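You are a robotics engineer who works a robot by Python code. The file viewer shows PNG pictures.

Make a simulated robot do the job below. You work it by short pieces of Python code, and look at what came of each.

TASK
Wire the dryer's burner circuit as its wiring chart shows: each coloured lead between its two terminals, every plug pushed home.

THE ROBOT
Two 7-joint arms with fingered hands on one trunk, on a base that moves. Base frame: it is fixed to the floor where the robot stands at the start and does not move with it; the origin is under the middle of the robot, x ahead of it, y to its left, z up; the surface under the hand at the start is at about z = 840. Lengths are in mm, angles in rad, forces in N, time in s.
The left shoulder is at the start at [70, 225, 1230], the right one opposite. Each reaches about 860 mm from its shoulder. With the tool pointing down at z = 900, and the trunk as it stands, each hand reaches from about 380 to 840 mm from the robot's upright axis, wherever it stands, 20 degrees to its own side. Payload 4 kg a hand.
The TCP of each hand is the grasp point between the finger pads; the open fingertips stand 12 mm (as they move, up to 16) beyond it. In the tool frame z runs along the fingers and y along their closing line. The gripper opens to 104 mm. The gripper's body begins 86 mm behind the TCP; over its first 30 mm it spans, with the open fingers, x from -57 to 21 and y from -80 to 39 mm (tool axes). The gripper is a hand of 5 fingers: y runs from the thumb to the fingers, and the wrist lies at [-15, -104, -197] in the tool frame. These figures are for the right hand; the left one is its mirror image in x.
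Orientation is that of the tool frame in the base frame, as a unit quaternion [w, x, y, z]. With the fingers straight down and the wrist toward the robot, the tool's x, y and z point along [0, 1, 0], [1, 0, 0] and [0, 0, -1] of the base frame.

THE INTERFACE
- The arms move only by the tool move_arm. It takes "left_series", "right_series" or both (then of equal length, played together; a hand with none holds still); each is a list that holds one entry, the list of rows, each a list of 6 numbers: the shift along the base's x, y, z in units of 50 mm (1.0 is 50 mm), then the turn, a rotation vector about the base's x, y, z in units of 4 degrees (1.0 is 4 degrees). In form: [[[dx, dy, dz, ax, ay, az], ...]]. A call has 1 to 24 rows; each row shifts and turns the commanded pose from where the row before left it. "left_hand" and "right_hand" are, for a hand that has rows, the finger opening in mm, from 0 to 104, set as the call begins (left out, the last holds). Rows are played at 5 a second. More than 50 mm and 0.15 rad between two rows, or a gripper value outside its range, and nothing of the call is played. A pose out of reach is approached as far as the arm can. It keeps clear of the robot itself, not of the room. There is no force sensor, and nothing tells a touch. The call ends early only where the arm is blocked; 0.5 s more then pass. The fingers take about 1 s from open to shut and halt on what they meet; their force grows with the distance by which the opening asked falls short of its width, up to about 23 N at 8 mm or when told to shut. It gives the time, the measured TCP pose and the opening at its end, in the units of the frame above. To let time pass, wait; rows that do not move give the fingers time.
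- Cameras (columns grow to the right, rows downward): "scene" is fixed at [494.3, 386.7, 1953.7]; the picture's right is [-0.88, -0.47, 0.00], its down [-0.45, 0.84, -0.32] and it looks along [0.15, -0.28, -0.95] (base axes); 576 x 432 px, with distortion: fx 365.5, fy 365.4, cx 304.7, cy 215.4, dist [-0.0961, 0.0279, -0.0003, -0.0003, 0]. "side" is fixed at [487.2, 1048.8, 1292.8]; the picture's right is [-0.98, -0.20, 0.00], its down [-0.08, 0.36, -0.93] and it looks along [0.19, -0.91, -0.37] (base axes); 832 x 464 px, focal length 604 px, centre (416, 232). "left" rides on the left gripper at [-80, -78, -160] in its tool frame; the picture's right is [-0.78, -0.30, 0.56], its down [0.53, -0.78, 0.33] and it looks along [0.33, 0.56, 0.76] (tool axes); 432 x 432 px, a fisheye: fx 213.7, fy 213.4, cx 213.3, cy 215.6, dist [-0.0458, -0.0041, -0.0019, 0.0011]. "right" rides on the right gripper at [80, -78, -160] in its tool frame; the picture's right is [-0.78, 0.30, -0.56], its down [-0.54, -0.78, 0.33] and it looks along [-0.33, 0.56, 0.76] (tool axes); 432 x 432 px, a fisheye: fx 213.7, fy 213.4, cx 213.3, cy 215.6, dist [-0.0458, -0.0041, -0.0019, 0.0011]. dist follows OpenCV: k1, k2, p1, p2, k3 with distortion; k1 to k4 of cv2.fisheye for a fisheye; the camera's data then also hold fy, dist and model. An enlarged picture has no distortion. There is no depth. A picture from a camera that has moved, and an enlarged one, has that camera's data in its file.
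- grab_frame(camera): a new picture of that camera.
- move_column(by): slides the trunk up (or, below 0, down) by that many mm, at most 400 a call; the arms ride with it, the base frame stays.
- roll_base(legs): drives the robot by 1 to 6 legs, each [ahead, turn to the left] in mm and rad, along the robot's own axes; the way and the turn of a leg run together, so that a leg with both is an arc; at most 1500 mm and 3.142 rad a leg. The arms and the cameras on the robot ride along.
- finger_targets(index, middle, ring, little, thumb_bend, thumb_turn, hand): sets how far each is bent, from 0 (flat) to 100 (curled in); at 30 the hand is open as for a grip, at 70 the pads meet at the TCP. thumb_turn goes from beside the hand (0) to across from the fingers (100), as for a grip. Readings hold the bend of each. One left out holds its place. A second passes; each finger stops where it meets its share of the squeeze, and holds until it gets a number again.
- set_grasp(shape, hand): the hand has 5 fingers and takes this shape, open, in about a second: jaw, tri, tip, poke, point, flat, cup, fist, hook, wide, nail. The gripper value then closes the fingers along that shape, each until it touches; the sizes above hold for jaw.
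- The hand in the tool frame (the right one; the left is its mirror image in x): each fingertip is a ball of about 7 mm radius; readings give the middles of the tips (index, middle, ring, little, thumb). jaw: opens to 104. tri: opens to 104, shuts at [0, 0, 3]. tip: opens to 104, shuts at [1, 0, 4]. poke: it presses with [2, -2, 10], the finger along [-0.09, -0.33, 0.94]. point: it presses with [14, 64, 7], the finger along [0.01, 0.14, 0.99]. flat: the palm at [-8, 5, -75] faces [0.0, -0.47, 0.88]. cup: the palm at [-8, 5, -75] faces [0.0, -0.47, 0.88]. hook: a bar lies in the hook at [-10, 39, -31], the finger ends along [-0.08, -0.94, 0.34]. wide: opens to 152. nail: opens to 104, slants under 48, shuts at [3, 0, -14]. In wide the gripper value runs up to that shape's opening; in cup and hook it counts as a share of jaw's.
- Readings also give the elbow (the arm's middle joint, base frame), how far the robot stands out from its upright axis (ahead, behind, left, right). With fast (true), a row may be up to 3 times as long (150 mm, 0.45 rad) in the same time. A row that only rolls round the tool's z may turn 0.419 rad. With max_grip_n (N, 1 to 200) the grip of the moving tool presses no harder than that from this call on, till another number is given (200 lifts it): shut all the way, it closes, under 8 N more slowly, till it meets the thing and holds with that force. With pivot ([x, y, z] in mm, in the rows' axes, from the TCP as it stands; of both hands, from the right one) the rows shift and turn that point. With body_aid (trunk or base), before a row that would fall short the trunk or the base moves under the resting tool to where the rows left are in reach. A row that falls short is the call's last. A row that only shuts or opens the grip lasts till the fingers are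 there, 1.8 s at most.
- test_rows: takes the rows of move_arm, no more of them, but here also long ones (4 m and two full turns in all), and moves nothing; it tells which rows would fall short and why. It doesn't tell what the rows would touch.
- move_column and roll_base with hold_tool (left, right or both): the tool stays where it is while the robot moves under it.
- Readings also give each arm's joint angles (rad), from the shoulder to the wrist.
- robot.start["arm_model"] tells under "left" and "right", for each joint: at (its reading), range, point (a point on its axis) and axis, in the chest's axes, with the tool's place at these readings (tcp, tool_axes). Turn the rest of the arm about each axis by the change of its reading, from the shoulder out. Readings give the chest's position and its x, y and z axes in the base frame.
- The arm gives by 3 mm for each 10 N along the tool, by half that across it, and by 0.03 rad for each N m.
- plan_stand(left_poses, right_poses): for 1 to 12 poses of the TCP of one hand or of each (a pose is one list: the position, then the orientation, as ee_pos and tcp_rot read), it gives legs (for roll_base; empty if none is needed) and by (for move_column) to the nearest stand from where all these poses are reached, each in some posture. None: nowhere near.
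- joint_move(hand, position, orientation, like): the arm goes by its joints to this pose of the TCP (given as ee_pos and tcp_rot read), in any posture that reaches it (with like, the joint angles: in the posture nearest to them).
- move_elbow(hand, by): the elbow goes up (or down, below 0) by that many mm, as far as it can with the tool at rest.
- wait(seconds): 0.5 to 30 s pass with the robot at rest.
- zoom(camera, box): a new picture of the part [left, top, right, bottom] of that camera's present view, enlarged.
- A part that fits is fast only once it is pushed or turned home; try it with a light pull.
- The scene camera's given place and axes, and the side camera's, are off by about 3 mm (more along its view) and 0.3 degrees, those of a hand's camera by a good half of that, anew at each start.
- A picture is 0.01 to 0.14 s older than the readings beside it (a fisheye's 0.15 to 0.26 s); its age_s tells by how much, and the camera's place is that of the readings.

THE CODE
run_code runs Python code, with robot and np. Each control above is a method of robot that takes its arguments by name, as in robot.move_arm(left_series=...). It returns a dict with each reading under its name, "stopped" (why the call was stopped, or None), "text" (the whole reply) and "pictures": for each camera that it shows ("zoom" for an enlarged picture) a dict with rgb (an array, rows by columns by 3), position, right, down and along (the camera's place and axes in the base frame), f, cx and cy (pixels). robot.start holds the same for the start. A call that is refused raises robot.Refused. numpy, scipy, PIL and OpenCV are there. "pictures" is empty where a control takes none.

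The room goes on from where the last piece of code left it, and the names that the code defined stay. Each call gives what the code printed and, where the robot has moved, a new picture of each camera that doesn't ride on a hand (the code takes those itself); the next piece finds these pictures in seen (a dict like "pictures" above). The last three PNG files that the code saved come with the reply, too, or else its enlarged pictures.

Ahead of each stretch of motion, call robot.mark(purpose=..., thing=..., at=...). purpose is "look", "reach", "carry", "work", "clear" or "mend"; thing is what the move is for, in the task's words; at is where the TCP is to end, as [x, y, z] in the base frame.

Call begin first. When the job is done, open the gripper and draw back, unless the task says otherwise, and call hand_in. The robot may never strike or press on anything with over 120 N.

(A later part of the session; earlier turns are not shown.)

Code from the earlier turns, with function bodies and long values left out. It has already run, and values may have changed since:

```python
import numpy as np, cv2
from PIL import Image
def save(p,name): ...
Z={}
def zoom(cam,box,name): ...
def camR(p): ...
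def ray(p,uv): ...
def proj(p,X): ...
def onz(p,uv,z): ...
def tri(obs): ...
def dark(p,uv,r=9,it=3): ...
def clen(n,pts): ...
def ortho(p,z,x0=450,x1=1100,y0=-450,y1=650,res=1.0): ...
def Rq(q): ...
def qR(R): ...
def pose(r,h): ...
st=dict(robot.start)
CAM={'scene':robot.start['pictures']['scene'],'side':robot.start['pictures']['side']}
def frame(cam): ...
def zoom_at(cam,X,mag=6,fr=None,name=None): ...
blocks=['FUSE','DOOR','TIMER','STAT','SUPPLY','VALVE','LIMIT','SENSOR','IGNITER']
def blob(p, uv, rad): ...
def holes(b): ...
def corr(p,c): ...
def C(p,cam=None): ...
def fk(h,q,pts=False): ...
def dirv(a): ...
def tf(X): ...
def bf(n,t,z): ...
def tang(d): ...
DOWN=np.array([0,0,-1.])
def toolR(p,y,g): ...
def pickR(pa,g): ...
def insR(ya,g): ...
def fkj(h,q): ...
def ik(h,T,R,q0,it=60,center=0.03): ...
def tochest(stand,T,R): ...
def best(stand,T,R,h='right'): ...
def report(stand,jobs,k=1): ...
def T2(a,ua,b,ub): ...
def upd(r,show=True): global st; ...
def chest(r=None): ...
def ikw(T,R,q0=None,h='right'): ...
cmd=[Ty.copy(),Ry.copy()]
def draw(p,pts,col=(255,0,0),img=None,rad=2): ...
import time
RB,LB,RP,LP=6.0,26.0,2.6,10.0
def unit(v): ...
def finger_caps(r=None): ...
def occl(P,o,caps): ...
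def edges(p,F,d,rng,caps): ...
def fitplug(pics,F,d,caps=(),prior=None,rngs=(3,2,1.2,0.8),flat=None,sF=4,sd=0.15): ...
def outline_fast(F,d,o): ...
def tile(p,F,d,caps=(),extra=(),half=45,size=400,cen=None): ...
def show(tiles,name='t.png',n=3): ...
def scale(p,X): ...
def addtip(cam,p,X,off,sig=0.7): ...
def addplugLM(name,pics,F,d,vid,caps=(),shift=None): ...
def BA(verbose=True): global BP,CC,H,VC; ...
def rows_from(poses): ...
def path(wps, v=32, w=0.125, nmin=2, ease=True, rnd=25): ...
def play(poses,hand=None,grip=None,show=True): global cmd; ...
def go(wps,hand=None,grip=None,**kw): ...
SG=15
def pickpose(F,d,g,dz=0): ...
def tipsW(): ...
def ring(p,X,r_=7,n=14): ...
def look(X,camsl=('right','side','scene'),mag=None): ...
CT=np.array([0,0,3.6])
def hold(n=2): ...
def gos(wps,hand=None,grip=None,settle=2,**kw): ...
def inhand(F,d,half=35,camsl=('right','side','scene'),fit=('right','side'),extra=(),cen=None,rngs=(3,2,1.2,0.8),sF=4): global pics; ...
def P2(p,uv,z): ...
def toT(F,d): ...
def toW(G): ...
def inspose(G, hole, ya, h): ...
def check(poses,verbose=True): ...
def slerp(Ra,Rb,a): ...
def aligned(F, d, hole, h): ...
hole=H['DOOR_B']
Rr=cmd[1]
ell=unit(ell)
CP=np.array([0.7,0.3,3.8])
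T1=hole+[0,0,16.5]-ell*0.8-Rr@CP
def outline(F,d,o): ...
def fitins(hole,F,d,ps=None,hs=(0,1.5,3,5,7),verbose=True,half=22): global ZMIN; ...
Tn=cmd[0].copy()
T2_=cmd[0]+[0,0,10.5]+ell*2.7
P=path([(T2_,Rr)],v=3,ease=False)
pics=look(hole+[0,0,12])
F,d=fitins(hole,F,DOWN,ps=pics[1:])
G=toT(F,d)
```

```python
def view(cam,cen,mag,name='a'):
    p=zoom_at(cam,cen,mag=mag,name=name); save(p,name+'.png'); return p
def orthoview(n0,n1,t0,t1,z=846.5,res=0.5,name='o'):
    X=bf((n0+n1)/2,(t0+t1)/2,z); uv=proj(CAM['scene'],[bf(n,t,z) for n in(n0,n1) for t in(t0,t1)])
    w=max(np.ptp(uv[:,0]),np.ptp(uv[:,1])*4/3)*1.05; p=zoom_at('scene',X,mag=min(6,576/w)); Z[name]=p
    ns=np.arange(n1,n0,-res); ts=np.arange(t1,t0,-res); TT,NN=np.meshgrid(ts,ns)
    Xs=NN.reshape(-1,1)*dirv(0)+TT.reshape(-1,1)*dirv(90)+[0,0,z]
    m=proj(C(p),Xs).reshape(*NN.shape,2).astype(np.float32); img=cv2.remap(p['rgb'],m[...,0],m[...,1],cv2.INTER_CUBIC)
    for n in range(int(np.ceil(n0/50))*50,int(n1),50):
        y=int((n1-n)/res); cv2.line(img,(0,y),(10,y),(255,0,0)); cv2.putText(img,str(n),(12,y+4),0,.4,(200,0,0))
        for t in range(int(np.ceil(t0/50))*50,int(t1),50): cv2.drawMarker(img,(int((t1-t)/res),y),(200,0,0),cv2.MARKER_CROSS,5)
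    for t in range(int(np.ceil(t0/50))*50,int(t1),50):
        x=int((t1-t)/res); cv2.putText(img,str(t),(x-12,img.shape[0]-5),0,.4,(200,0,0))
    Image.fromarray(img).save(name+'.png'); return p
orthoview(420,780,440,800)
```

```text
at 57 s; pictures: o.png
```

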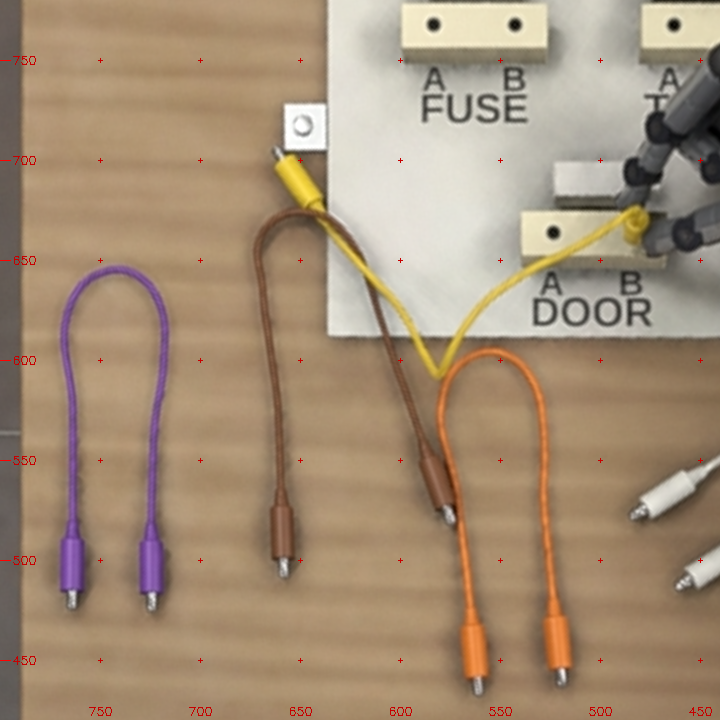

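```python
def locate(n,t,a,z=846.5,camsl=('scene','side'),showit=True,rngs=(3,2,1.2,0.8)):
    global pics
    F0=bf(n,t,z); d0=dirv(a); pics=look(F0-8*d0,camsl)
    F,d,nn,e=fitplug(pics,F0,d0,caps=finger_caps(),rngs=rngs); print('plug F',tf(F).round(1),'ang',round(tang(d),1),'dz',round(d[2],3),nn,round(e,2))
    if showit: show([tile(p,F,d,half=30,size=300) for p in pics],'l.png')
    return F,d
F,d=locate(502,658.5,-178)
ZT=840.3; GA=52
Tp,Rp=pickpose(F,d,GA,0)
robot.mark(purpose='clear',thing='yellow plug in DOOR B',at=list(cmd[0]-cmd[1][:,2]*30))
play(hold(2),hand=26)
robot.mark(purpose='reach',thing='brown lead, first plug',at=list(Tp))
Ta=cmd[0]-cmd[1][:,2]*30+[0,0,8]
mid=(Ta+Tp)/2; mid[2]=985
P=path([(Ta,cmd[1]),(Ta*.85+Tp*.15+[0,0,65],slerp(cmd[1],Rp,.2)),(Tp*.85+Ta*.15+[0,0,115],slerp(cmd[1],Rp,.85)),(Tp+[0,0,50],Rp),(Tp+[0,0,14],Rp)],v=30,w=0.125)
check(P)
```

```text
plug F [499.9 658.9 847.1] ang -179.4 dz 0.016 [61, 52] 0.06
t 58.5 stop None TCP [659.8 479.2 885. ] gap 27.6 q [ 0.11  0.92 -0.57  1.49  2.06 -0.61 -0.39] elb [ 408.  131. 1132.] chest z 1338.8
   err [ 1.2 -0.2 -1.3] [ 0.12  0.05 -0.01] tips [-0.2, 20.2, 3.9] [-0.1, -21.0, 2.8]
rows 15 ik err 0.0 margin 0.81 elbow z 1091.0 cam low 1025.0 fingers low 853.0 q [ 0.59  0.45 -1.04  1.32  1.66 -1.15 -0.59]
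every row is in reach
right fingertips at the last pose, as now bent (base frame): [[734.0, 431.0, 861.0], [761.0, 395.0, 897.0], [777.0, 386.0, 893.0], [789.0, 379.0, 891.0], [719.0, 393.0, 862.0]]
at 59 s; pictures: scene, side, l.png
```

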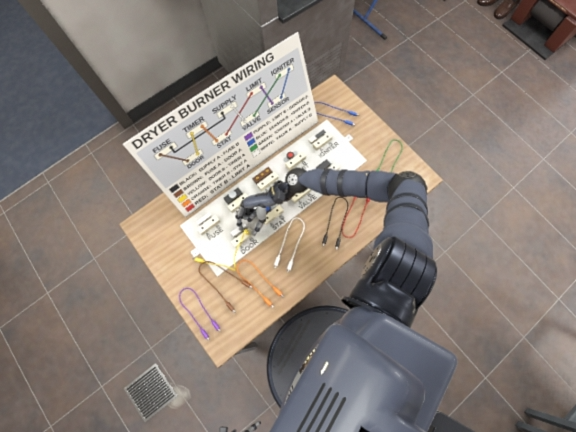

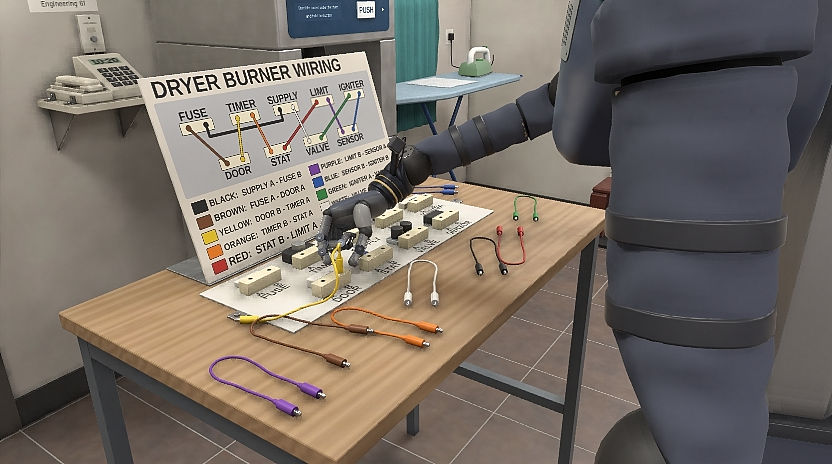

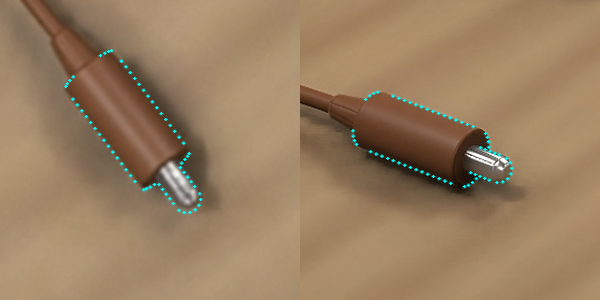

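```python
def down(Tp,Rp,h=14): return [(Tp+[0,0,z],Rp) for z in(h*.5,h*.15,0)]
play(P+down(Tp,Rp)+[(Tp,Rp)]); time.sleep(.6)
def preview(F,d):
    global pics
    pics=look(F-10*d,('right','side')); tw=tipsW(); print('tips',[tf(t).round(1) for t in tw],'plug pinch pt',tf(F-SG*d).round(1))
    show([tile(p,F,d,extra=ring(p,tw[0])+ring(p,tw[1]),cen=F-12*d,half=40) for p in pics])
preview(F,d)
```

```text
t 62.5 stop None TCP [517.6 658.5 851.6] gap 27.5 q [ 0.58  0.43 -1.05  1.27  1.67 -1.13 -0.63] elb [ 494.  305. 1089.] chest z 1338.8
   err [ 0.5 -0.5  1.5] [-0.03  0.21 -0.44] tips [0.4, 18.9, 4.3] [1.3, -22.3, 3.6]
tips [array([514.6, 677.4, 848.4]), array([514.4, 636.2, 849.6])] plug pinch pt [514.9 659.  846.9]
at 63 s; pictures: scene, side, t.png
```

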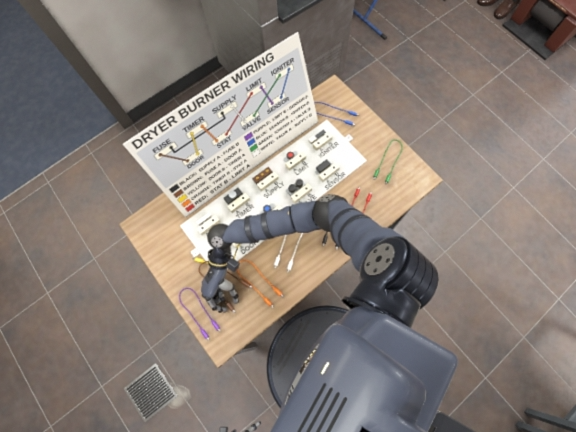

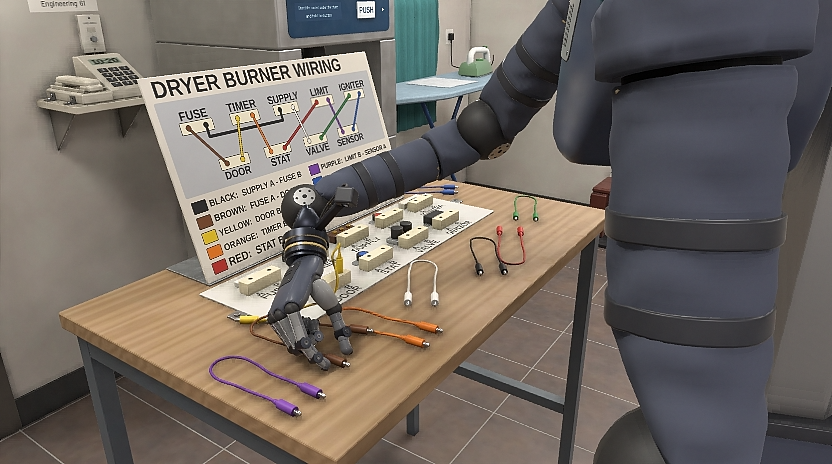

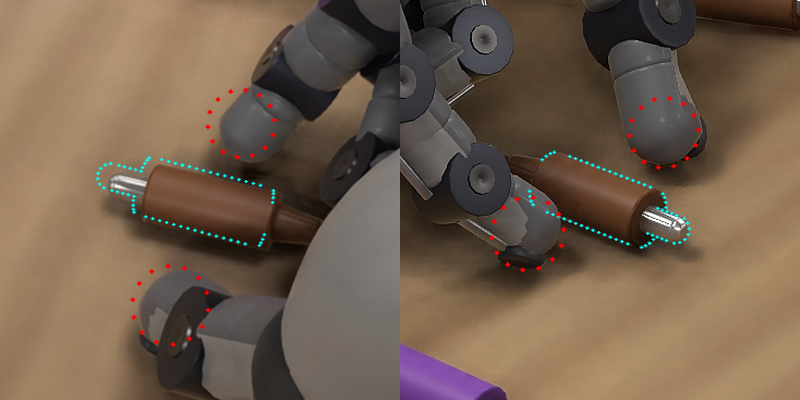

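```python
T,R=pose(st,'right'); print(R.T@(pics[0]['position']-T), (R.T@camR(pics[0]).T).round(4).tolist(), camR(pics[0])@(T-pics[0]['position']))
play(hold(5),hand=0,grip=8)
G=(CP+SG*np.array([np.sin(np.radians(GA)),0,np.cos(np.radians(GA))]),np.array([np.sin(np.radians(GA)),0,np.cos(np.radians(GA))]))
robot.mark(purpose='carry',thing='brown lead, first plug to DOOR A',at=list(H['DOOR_A']+[0,0,17]))
gos([(cmd[0]+[0,0,40],cmd[1])],v=12); time.sleep(.6)
F,d=inhand(*toW(G),camsl=('right','side')); G=toT(F,d)
T,R=pose(st,'right'); print(R.T@(pics[0]['position']-T), (R.T@camR(pics[0]).T).round(4).tolist(), camR(pics[0])@(T-pics[0]['position']))
```

```text
[  77.54  -79.06 -160.32] [[-0.776, -0.5365, -0.3314], [0.2973, -0.7747, 0.558], [-0.5561, 0.3345, 0.7609]] [ -5.47  33.98 191.79]
t 64.0 stop None TCP [517.8 660.2 850.4] gap 4.7 q [ 0.58  0.43 -1.05  1.27  1.68 -1.14 -0.64] elb [ 494.  305. 1088.] chest z 1338.7
   err [0.7 1.2 0.3] [ 0.47 -0.08  0.12] tips [-0.3, 9.6, 3.8] [2.4, -12.6, 3.4]
t 65.6 stop None TCP [517.  656.6 889.2] gap 6.2 q [ 0.61  0.49 -1.03  1.41  1.67 -1.16 -0.53] elb [ 503.  288. 1098.] chest z 1338.7
   err [-0.1 -2.4 -0.9] [0.16 0.24 0.12] tips [1.8, 10.4, 4.1] [-0.1, -11.7, 2.6]
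F [501.3 653.9 885.2] d [-0.99 -0.1   0.01] n [40, 33] e 0.09 | tool F [ 9.8 -2.5 12.9] gamma 52.1 dy -4.7
[  79.55  -77.25 -160.39] [[-0.7751, -0.5363, -0.334], [0.2965, -0.7756, 0.5573], [-0.5579, 0.333, 0.7602]] [ -4.91  36.16 191.54]
at 66 s; pictures: scene, side, t.png
```

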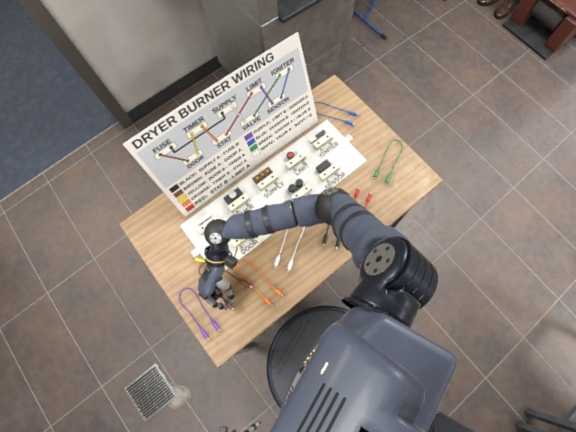

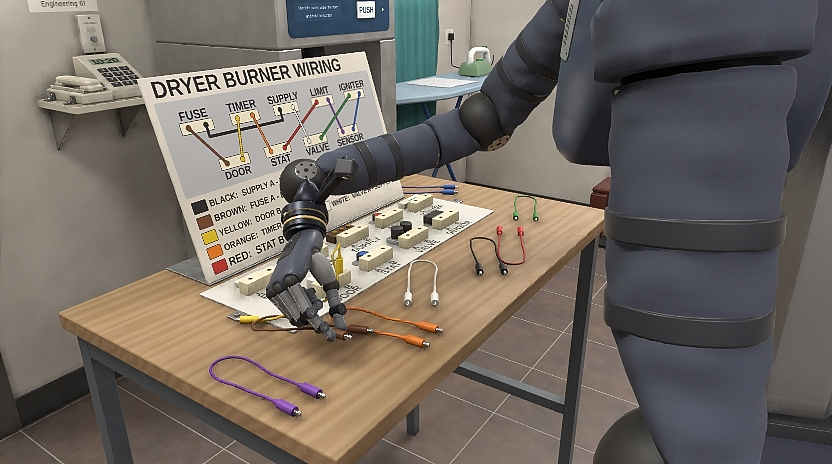

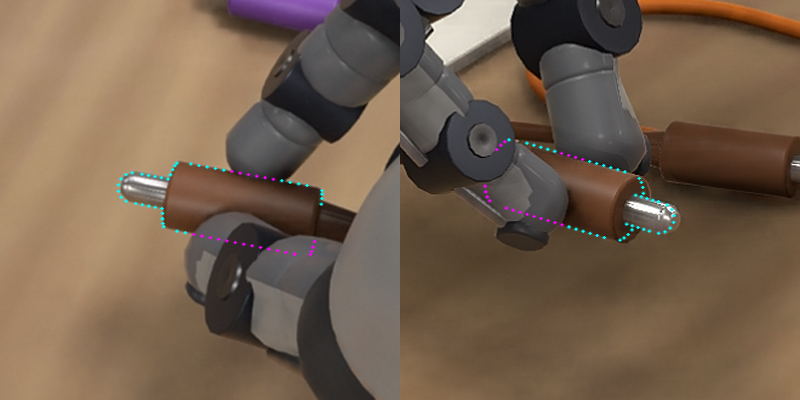

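```python
def nominalG(g,dy=0,s=SG):
    dt=unit(np.array([np.sin(np.radians(g)),np.sin(np.radians(dy)),np.cos(np.radians(g))])); return (np.array([0.3,-0.5,3.8])+s*dt,dt)
G=(np.array([10.3,-1.8,13.2]),G[1])
hole=H['DOOR_A']; Ti,Ri=inspose(G,hole,95,10)
P=path([(cmd[0]*.7+Ti*.3+[0,0,75],slerp(cmd[1],Ri,.4)),(Ti+[0,0,45]+dirv(170)*8,Ri),(Ti,Ri)],v=24,w=0.11)
check(P)
play(P+[P[-1]]*2); time.sleep(.6)
def hover(hole,fit=('right','side','scene'),fixhand=True,half=35,rngs=(3,2,1.2,0.8)):
    global pics,G
    F,d=toW(G); pics=look(F-2*d); caps=finger_caps(); p=pics[0]
    if fixhand:
        s_=scale(p,hole); uv0=proj(C(p),hole)
        if not occl(hole[None],C(p)['position'],[(a,b,r_+3) for a,b,r_ in caps])[0]:
            uv,val=blob(p,uv0,2.5*s_); uv=dark(p,uv,r=4.2*s_); print('hand cam shift mm',((uv-uv0)/s_).round(1),'val',round(float(val)))
            if np.linalg.norm(uv-uv0)/s_<3.5: p['cx']+=uv[0]-uv0[0]; p['cy']+=uv[1]-uv0[1]
    F,d,n,e=fitplug([p for p in pics if p['cam'] in fit],F,d,caps=caps,rngs=rngs); G=toT(F,d)
    print('tip-hole',tf(F+LP*d-hole).round(1),'tilt',np.degrees(tf(-d)[:2]).round(1),n,round(e,2),'G',G[0].round(1),G[1].round(2))
    show([tile(p,F,d,caps=caps,extra=[hole],half=half,cen=F-2*d) for p in pics]); return F,d
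F,d=hover(hole,fit=('right','side'))
```

```text
rows 18 ik err 0.0 margin 0.34 elbow z 1104.0 cam low 908.0 fingers low 887.0 q [ 0.02  0.9  -0.78  1.96 -0.27 -0.33 -0.07]
every row is in reach
right fingertips at the last pose, as now bent (base frame): [[808.0, 244.0, 901.0], [764.0, 241.0, 944.0], [767.0, 236.0, 962.0], [769.0, 232.0, 974.0], [801.0, 223.0, 901.0]]
t 70.2 stop None TCP [651.9 522.3 903.7] gap 0.0 q [-0.02  0.89 -0.73  1.96 -0.19 -0.31 -0.16] elb [ 378.  132. 1120.] chest z 1338.7
   err [-0.7 -1.8  0. ] [ 0.11  0.08 -0.01] tips [2.8, 3.0, 3.4] [-0.3, -6.7, 2.4]
hand cam shift mm [-3.  -0.5] val 50
tip-hole [ 0.3 -2.5  7.2] tilt [-2.3  0.3] [7, 22] 0.14 G [12.2 -2.8 15.4] [ 0.76 -0.09  0.64]
at 71 s; pictures: scene, side, t.png
```

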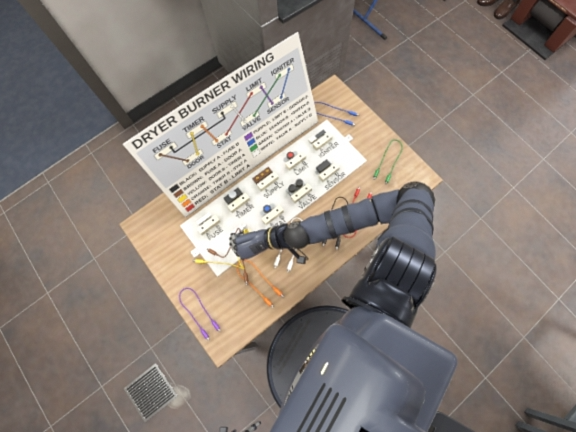

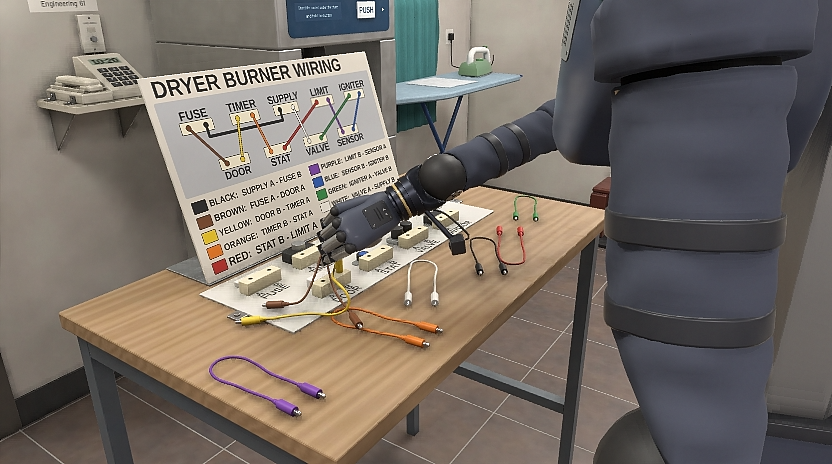

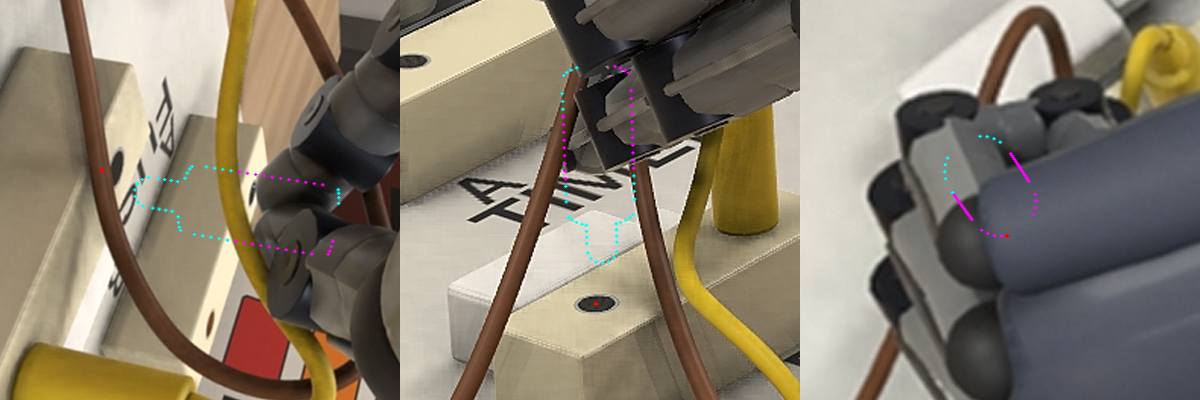

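```python
zoom('side',[225,215,405,345],'a'); zoom('scene',[185,205,305,305],'b'); fr=frame('right'); zoom_at('right',cmd[0],mag=2.2,fr=fr,name='c'); save(Z['c'],'c.png')
```

```text
at 71 s; pictures: a.png, b.png, c.png
```

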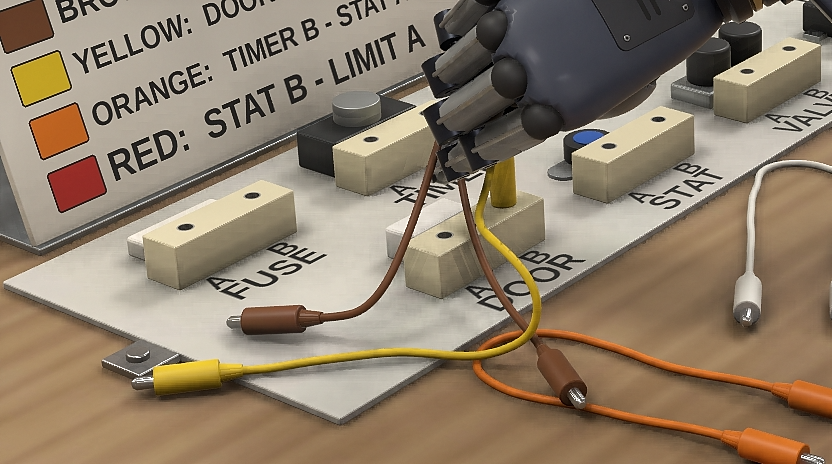

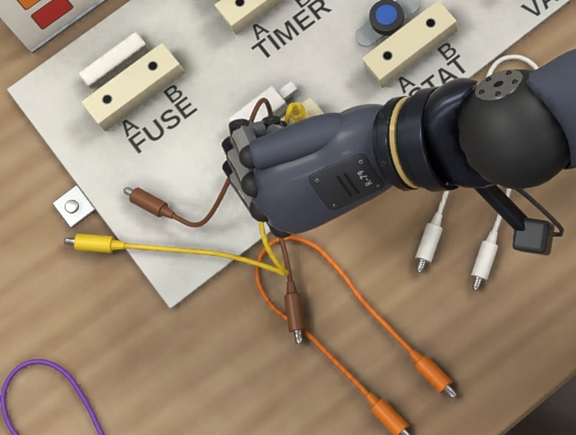

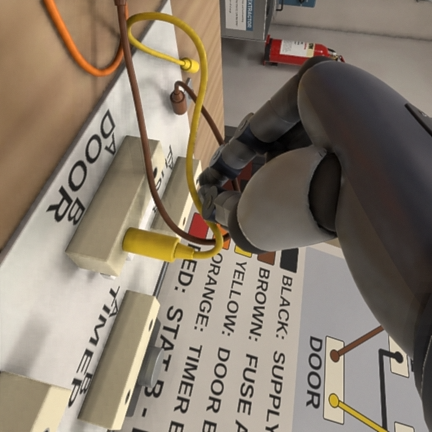

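```python
T,R=pose(st,'right'); print(st['right_fingertips'])
pics=look(T+[0,0,10],mag=6); show([tile(p,None,None,cen=T+[0,0,10],half=45,size=430) for p in pics])
```

```text
[[2.8, 3.0, 3.4], [-8.2, -3.4, -55.2], [-24.8, -4.9, -63.2], [-36.0, -6.7, -67.9], [-0.3, -6.7, 2.4]]
at 71 s; pictures: t.png
```

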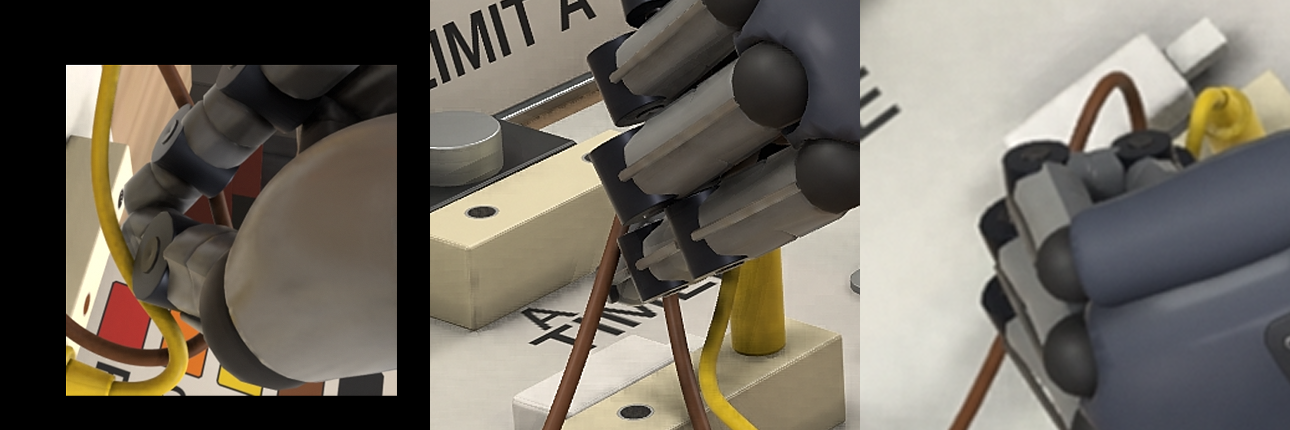

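```python
robot.mark(purpose='mend',thing='brown lead (plug slipped out)',at=list(cmd[0]-cmd[1][:,2]*70))
T0=cmd[0].copy(); R0=cmd[1].copy()
gos([(T0-R0[:,2]*45,R0),(T0-R0[:,2]*70+[0,0,25],R0)],hand=26,v=16,settle=1)
time.sleep(1)
orthoview(480,800,400,740); zoom('side',[215,225,395,355],'a')
```

```text
t 72.9 stop None TCP [597.3 514.2 970.3] gap 26.3 q [-0.15  1.02 -0.66  2.29 -0.23 -0.5  -0.09] elb [ 372.   97. 1153.] chest z 1338.3
   err [-0.5 -1.6 -1.2] [ 0.26  0.06 -0.06] tips [0.7, 19.6, 4.4] [0.2, -21.2, 3.1]
at 73 s; pictures: scene, side, o.png, a.png
```

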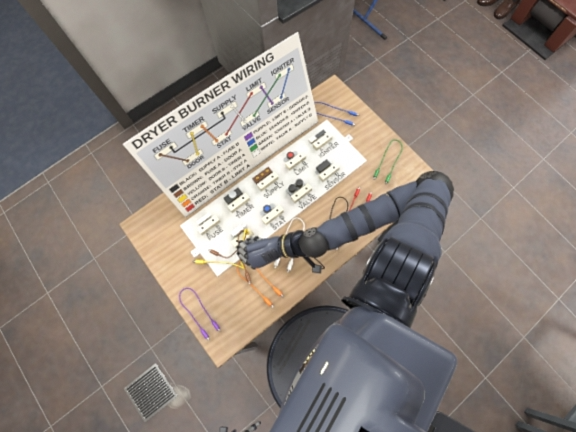

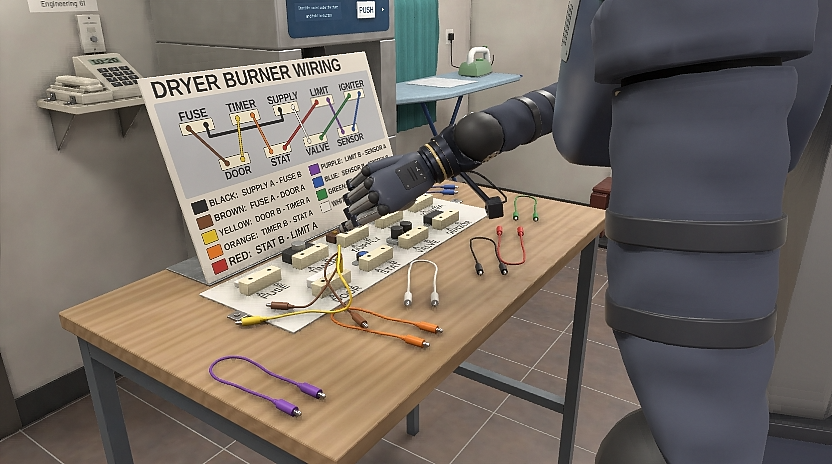

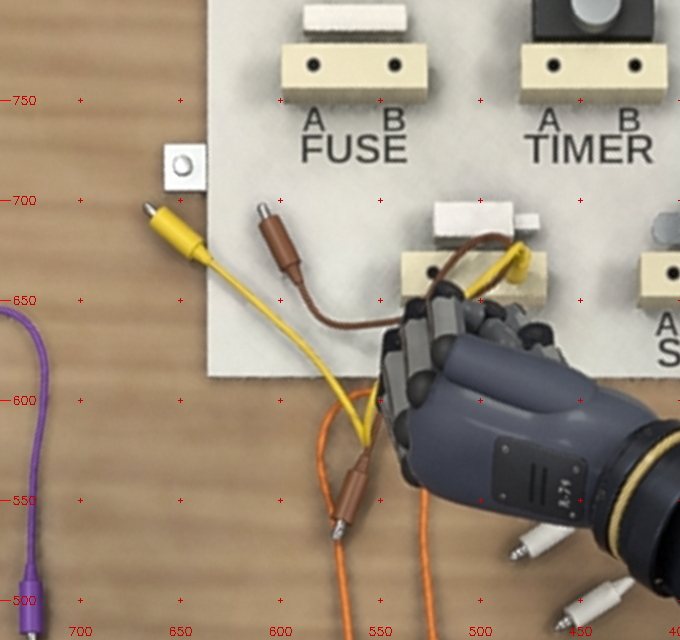

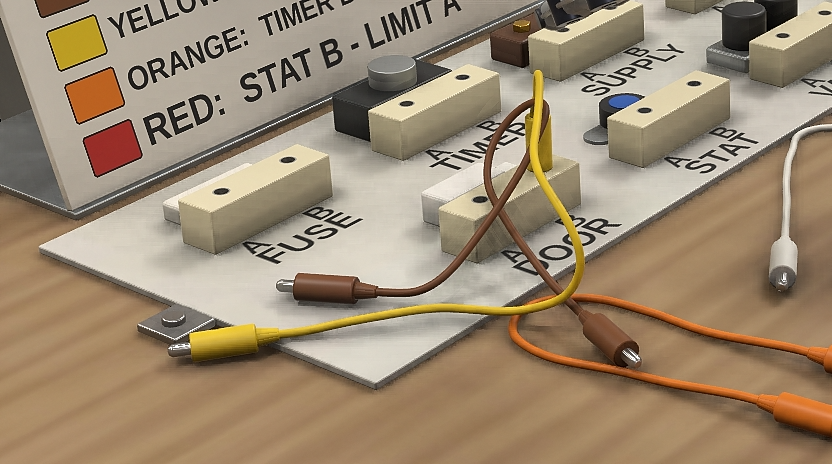

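```python
F,d=locate(690,604,22,z=849.5)
def pickpose(F,d,g,dz=0,s=None):
    R=pickR(tang(d),g); c=F-(s or SG)*d; c[2]+=dz; return c-R@CT,R
GA=-47
Tp,Rp=pickpose(F,d,GA,-2.3)
robot.mark(purpose='reach',thing='brown lead, first plug',at=list(Tp))
P=path([(Tp+[0,0,85]+dirv(-90)*10,slerp(cmd[1],Rp,.8)),(Tp+[0,0,40],Rp),(Tp+[0,0,14],Rp)],v=26); check(P)
play(P+down(Tp,Rp)+[(Tp,Rp)],hand=22); time.sleep(.6); preview(F,d)
```

```text
plug F [687.8 605.6 850.9] ang 25.9 dz -0.006 [61, 61] 0.04
rows 9 ik err 0.0 margin 0.26 elbow z 1155.0 cam low 906.0 fingers low 855.0 q [ 0.65  0.84 -1.36  1.66  1.06 -0.22 -1.17]
every row is in reach
right fingertips at the last pose, as now bent (base frame): [[850.0, 317.0, 863.0], [824.0, 291.0, 906.0], [830.0, 288.0, 923.0], [833.0, 287.0, 936.0], [852.0, 276.0, 864.0]]
t 76.2 stop None TCP [672.5 598.3 853.6] gap 21.7 q [ 0.8   0.83 -1.59  1.63  0.7  -0.1  -0.72] elb [ 526.  204. 1172.] chest z 1338.3
   err [0.4 0.3 2.3] [-0.02 -0.18 -0.34] tips [-0.4, 17.4, 3.2] [-0.8, -20.2, 2.7]
tips [array([667.2, 615.1, 851.5]), array([683.4, 581.1, 852.2])] plug pinch pt [674.3 599.  851. ]
at 76 s; pictures: scene, side, l.png, t.png
```

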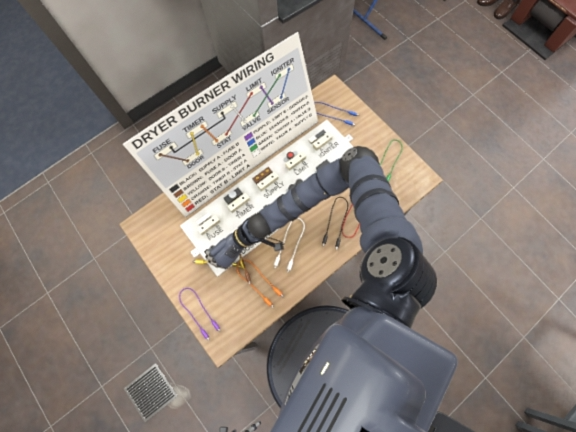

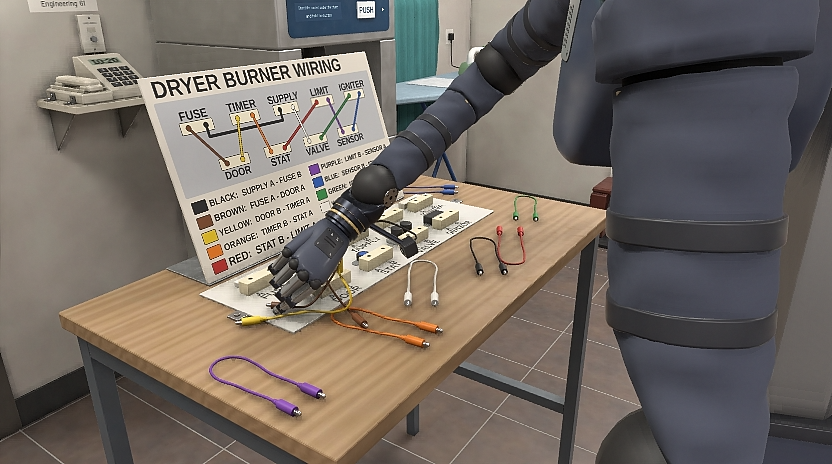

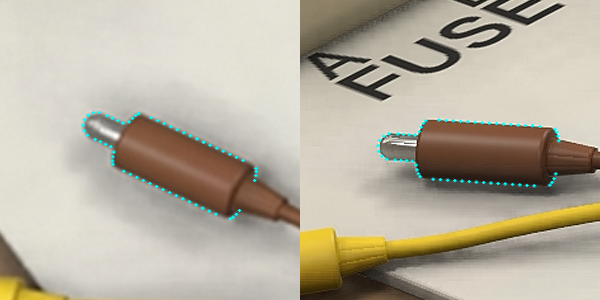

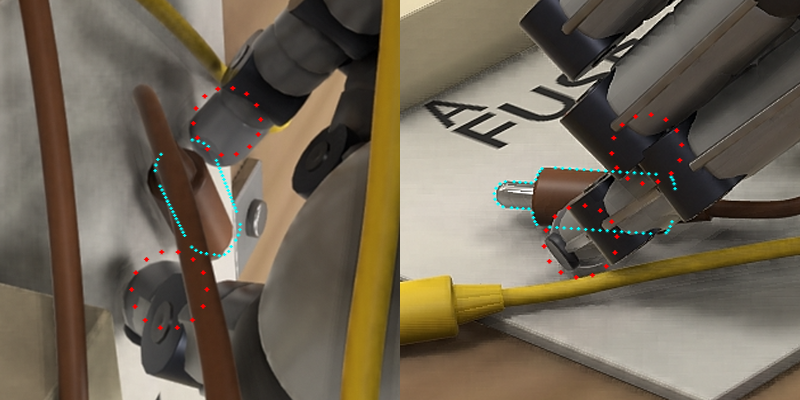

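```python
Tq=cmd[0]-[0,0,1.5]
play([(Tq,Rp)]*5,hand=0,grip=8)
robot.mark(purpose='carry',thing='brown lead, first plug to FUSE A',at=list(H['FUSE_A']+[0,0,17]))
play([(Tq+[0,0,z],Rp) for z in(4,10,18,22,22)],hand=0,grip=5); time.sleep(.5)
G=nominalG(GA); F,d=toW(G)
pa=look(F-10*d,('right','side'),mag=6); t0=st['time_s']
r=upd(robot.wait(seconds=1.5)); print(r['right_fingertips'])
pb=look(F-10*d,('right','side'),mag=6)
caps=finger_caps()
for ps in(pa,pb):
    F1,d1,n,e=fitplug(ps,F,d,caps=caps); print(tf(F1),tf(d1),n,toT(F1,d1))
show([tile(p,None,None,cen=F-12*d,half=25) for p in(pa[0],pb[0],pa[1],pb[1])],n=2)
```

```text
t 77.7 stop None TCP [671.2 600.5 855.8] gap 5.8 q [ 0.8   0.83 -1.58  1.63  0.7  -0.09 -0.72] elb [ 526.  201. 1174.] chest z 1339.1
   err [-0.9  2.5  6. ] [ 0.48 -0.31 -0.03] tips [0.6, 11.6, 4.7] [-0.2, -9.1, 1.6]
t 78.9 stop None TCP [673.  598.3 873.4] gap 3.8 q [ 0.83  0.86 -1.58  1.69  0.71 -0.14 -0.7 ] elb [ 525.  194. 1182.] chest z 1338.7
   err [0.9 0.4 1.6] [ 0.08  0.15 -0.3 ] tips [1.0, 10.8, 5.1] [-0.3, -12.3, 2.1]
t 80.4 stop None TCP [673.  598.2 873.2] gap 3.8 q [ 0.83  0.86 -1.58  1.69  0.71 -0.14 -0.7 ] elb [ 525.  194. 1182.] chest z 1338.8
[[1.0, 10.8, 5.1], [-7.8, -2.7, -53.4], [-25.3, -5.9, -61.4], [-35.7, -7.4, -65.7], [-0.5, -10.8, 2.9]]
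[686.09 606.85 869.61] [ 0.81  0.58 -0.07] [11, 29] (array([-8.98,  2.13, 13.23]), array([-0.67,  0.18,  0.72]))
[687.86 605.02 868.18] [ 0.85  0.5  -0.14] [16, 24] (array([-8.59, -0.3 , 14.83]), array([-0.62,  0.08,  0.78]))
at 80 s; pictures: scene, side, t.png
```

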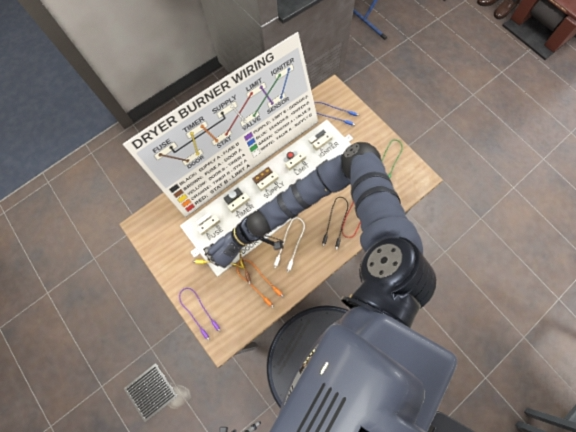

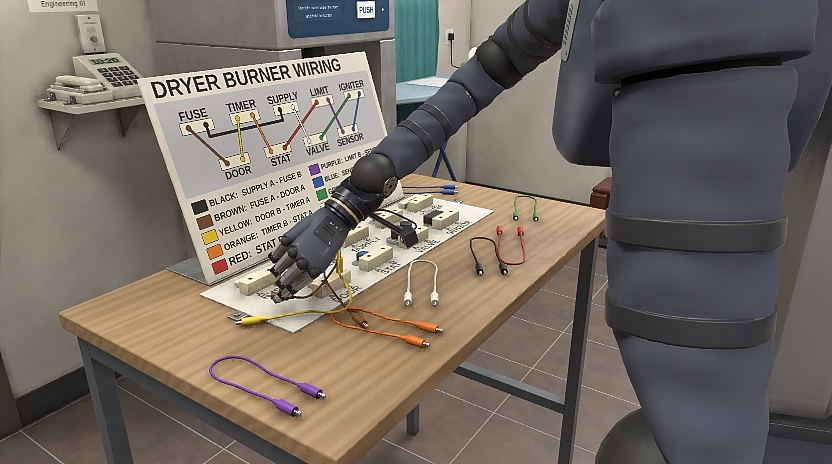

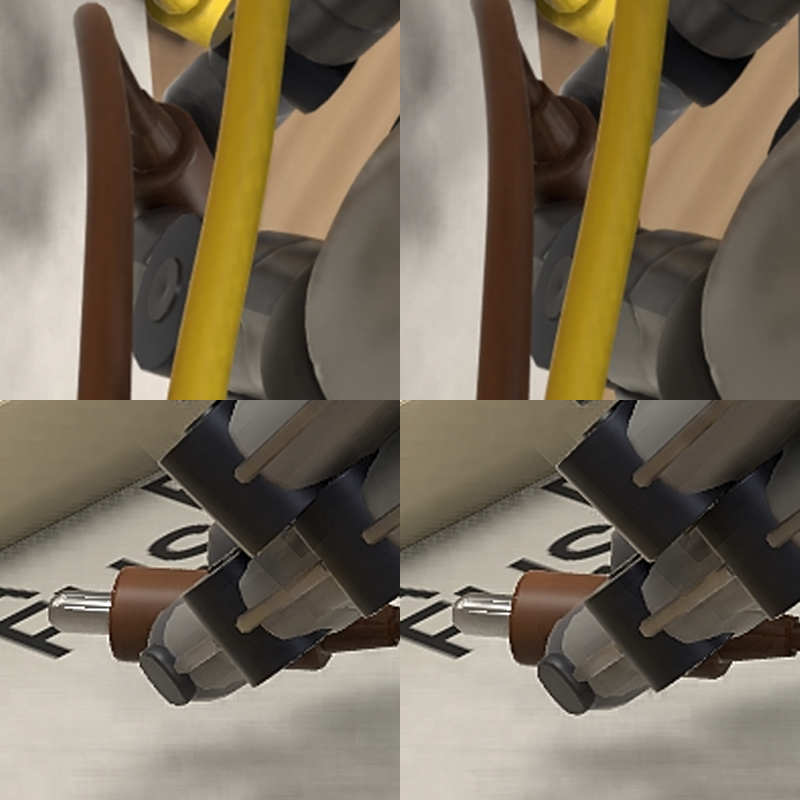

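```python
HS={'itip':(0,11,4,7),'idip':(2,20,-12,8.5),'ipip':(4,33,-36,9),'imcp':(7,45,-82,10),'ttip':(0,-11,3,7.5),'tip':(1,-21,-14,9),'tmcp':(4,-34,-48,11),'tb':(6,-33,-72,16),'tb2':(8,-30,-92,16),
'mpip':(-10,33,-29,8.5),'mdip':(-10,8,-32,8.5),'rpip':(-27,33,-33,8.5),'rdip':(-26,6,-38,8.5),'lpip':(-44,28,-43,8.5),'ldip':(-40,5,-46,8.5),'lmcp':(-47,38,-86,10),'rmcp':(-29,44,-83,10),
'p1':(-40,10,-100,18),'p2':(5,10,-100,18),'p3':(-38,-25,-115,20),'p4':(5,-25,-115,20),'flange':(-15,-62,-141,42),'wrist':(-15,-104,-197,50),'cam':(85,-86,-171,26),'brk':(45,-80,-160,12)}
HN=list(HS); HA=np.array([HS[k] for k in HN],float)
DONE={'DOOR_B':'yellow'}
def boxes():
    B={}
    for b in blocks:
        c=tf((H[b+'_A']+H[b+'_B'])/2); B[b]=((c[0]-10,c[1]-37,840),(c[0]+10,c[1]+37,867.4))
        top={'TIMER':875.5,'VALVE':876,'SUPPLY':864.5}.get(b,862); hw={'TIMER':11,'VALVE':27}.get(b,30)
        B[b+'c']=((c[0]+17,c[1]-hw,840),(c[0]+41,c[1]+hw,top))
    for k in DONE:
        c=tf(H[k]); B['plug '+k]=((c[0]-5.5,c[1]-5.5,867),(c[0]+5.5,c[1]+5.5,903))
    return B
def clear(poses,skip=(),q0=None,arm=True):
    B=boxes(); worst={}; q=q0 if q0 is not None else st['right_joint angles']; mm=9;ee=0
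    M=np.array([dirv(0),dirv(90),[0,0,1]])
    for i,(T,R) in enumerate(poses):
        X=(T+HA[:,:3]@R.T)@M.T; r_=HA[:,3]; names=HN
        if arm:
            q,e,mg,el=ikw(T,R,q); mm=min(mm,mg); ee=max(ee,e); w=X[HN.index('wrist')]
            X=np.vstack([X,[w+(el-w)*a for a in(.25,.5,.75,1)]]); r_=np.r_[r_,50,55,58,60]; names=HN+['fa1','fa2','fa3','elbow']
        D={'table':np.where(X[:,0]>390-r_,X[:,2]-r_-841,999)}
        D['table'][[0,4]]=999
        dn=(847+0.318*(X[:,2]-840)-X[:,0])*0.953; dt=np.maximum(np.maximum(55-X[:,1],X[:,1]-612),0); dz=np.maximum(X[:,2]-1168,0)
        D['chart']=np.where(dt+dz>0,np.sqrt(np.maximum(dn,0)**2+dt**2+dz**2),dn)-r_
        for k,(lo,hi) in B.items():
            if k in skip: continue
            D[k]=np.linalg.norm(np.maximum(np.maximum(np.array(lo)-X,X-np.array(hi)),0),axis=1)-r_
        for k,v in D.items():
            j=v.argmin()
            if k not in worst or v[j]<worst[k][0]: worst[k]=(v[j],names[j],i)
    w=sorted(worst.items(),key=lambda a:a[1][0])[:4]
    print('rows',len(poses),'ik',round(ee,1),'margin',round(mm,2),'|',', '.join(f'{k}:{v[0]:.0f}({v[1]},{v[2]})' for k,v in w))
    return w[0][1][0]
def check(poses,skip=()):
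    c=clear(poses,skip); t=robot.test_rows(right_series=[rows_from(poses)[:24]])['text']
    if not t.startswith('every row'): print(t[:500]); raise RuntimeError('reach')
    return c
G=toT(F1,d1); G=(np.array([-8.8,0.5,14.5]),unit(np.array([-0.64,0.08,0.76])))
hole=H['FUSE_A']; Ti,Ri=inspose(G,hole,10,10)
P=path([(cmd[0]*.8+Ti*.2+[0,0,50],slerp(cmd[1],Ri,.2)),(Ti+[0,0,35],Ri),(Ti,Ri)],v=24,w=0.125)
assert check(P)>0
play(P+[P[-1]]*2); time.sleep(.6)
F,d=hover(hole,fit=('right','side','scene'))
```

```text
rows 22 ik 0.0 margin 0.75 | FUSE:26(itip,21), DOOR:31(tip,0), FUSEc:32(itip,21), table:39(idip,0)
t 85.4 stop None TCP [759.7 580.  905. ] gap 3.2 q [ 0.46  0.71 -0.76  1.48  0.95 -0.58  0.85] elb [ 475.  213. 1115.] chest z 1338.8
   err [-0.4 -0.3  0.9] [-0.21 -0.13 -0.02] tips [1.0, 10.7, 5.2] [-0.5, -10.8, 2.9]
tip-hole [-2.4 -1.7 11.3] tilt [1.  8.1] [27, 47, 30] 0.08 G [-8.4 -1.5 14.6] [-0.74  0.04  0.67]
at 85 s; pictures: scene, side, t.png
```

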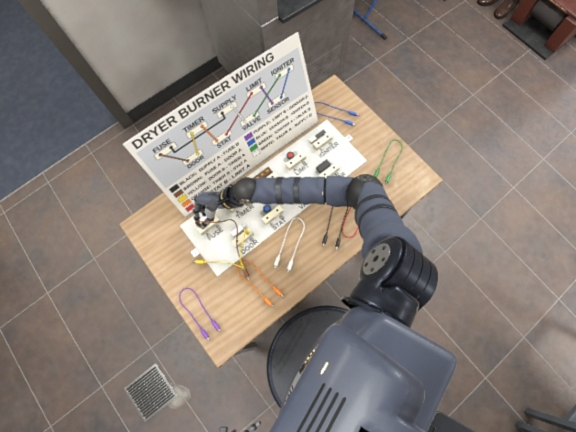

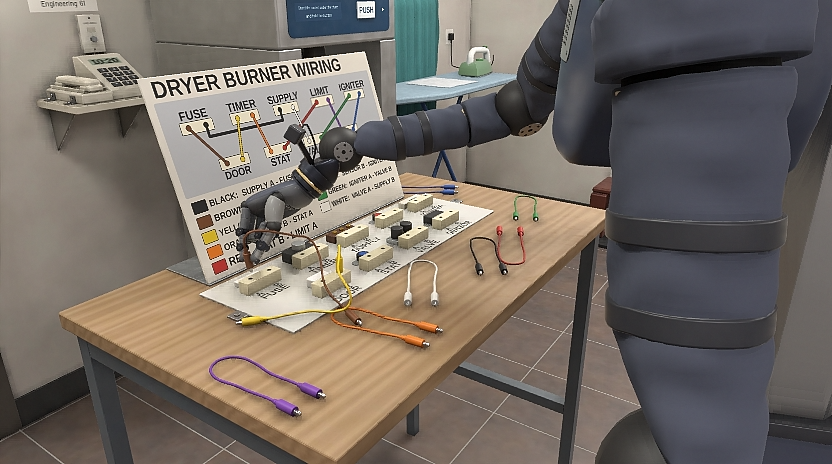

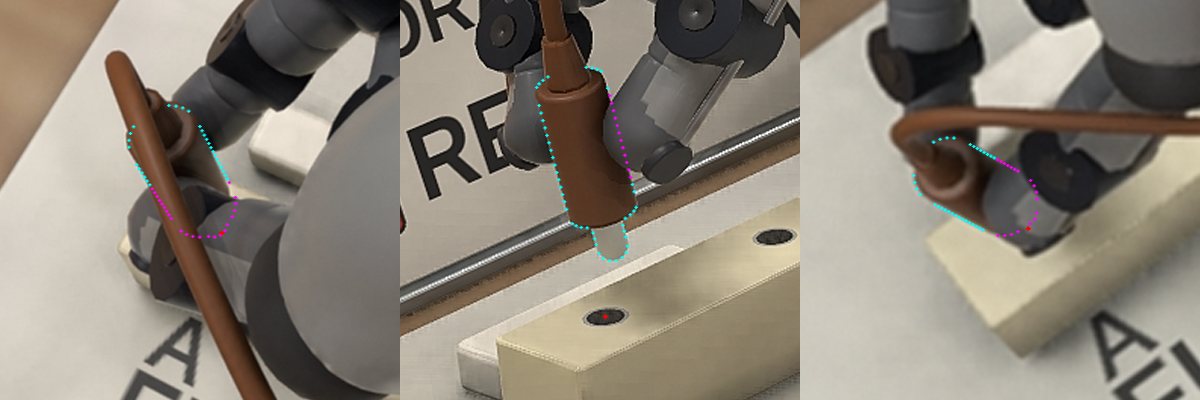

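```python
UP=np.array([0,0,1.])
def axes(R):
    e=-R[:,2].copy(); e[2]=0; y=R[:,1].copy(); y[2]=0; return unit(e),unit(y)
def pressvec(R): e,y=axes(R); return -(UP+0.28*e+0.15*y)
def enter(F,d,hole,extra=0):
    Ta,Ra=aligned(F,d,hole,2.5)
    P=path([(Ta,Ra)],v=4,w=0.05,ease=False)+[(Ta,Ra)]+[(Ta-UP*z,Ra) for z in(2.5,5,7.5)]
    return P,Ta-UP*7.5,Ra
def seat(hole,ps=None,half=22):
    global pics,G
    time.sleep(.6); pics=look(hole+[0,0,12]); F,d=fitins(hole,None,DOWN,ps=[p for p in pics if p['cam'] in (ps or ('side','scene'))],half=half); G=toT(F,d)
    ft=np.array(st['right_fingertips']); c=(ft[0]+ft[4])/2; v=G[0]-c; sg=np.sign(G[1][0])
    print('pinch s',round(v@G[1],1),'outward',round(v@np.array([-sg*G[1][2],0,sg*G[1][0]]),1),'tip dist',round(ft[0][1]-ft[4][1],1)); return F,d
P,Tc,Ra=enter(F,d,hole)
robot.mark(purpose='work',thing='brown plug into FUSE A',at=list(Tc-UP*5))
assert clear(P+[(Tc-UP*8,Ra)])>0
play(P)
play([(Tc+pressvec(Ra)*z,Ra) for z in(2,4,6,8,8,8)],hand=0,grip=14)
F,d=seat(hole)
```

```text
rows 8 ik 0.0 margin 1.04 | FUSE:3(itip,7), FUSEc:7(lpip,7), table:25(lpip,7), TIMERc:30(p1,7)
t 87.3 stop None TCP [762.5 577.4 889.7] gap 3.2 q [ 0.43  0.7  -0.79  1.36  1.32 -0.38  0.52] elb [ 470.  212. 1106.] chest z 1338.1
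   err [ 0.4 -0.9  2.2] [-0.05 -0.17  0.18] tips [1.0, 10.7, 5.2] [0.6, -11.9, 2.9]
t 88.7 stop None TCP [762.4 579.5 887. ] gap 3.7 q [ 0.43  0.69 -0.79  1.34  1.34 -0.37  0.49] elb [ 469.  214. 1102.] chest z 1339.1
   err [ 2.  -0.8  7.5] [ 0.1  -0.45 -0.02] tips [0.9, 8.8, 4.6] [1.9, -10.8, 3.1]
front-hole [0.52 0.6  4.59] tilt(n,t) deg [2.4 5.5] scores [(42, 4.6), (41, 4.7), (26, 1.1), (25, 1.1), (21, 4.8)]
pinch s 13.5 outward 1.7 tip dist 19.6
at 89 s; pictures: scene, side, t.png
```

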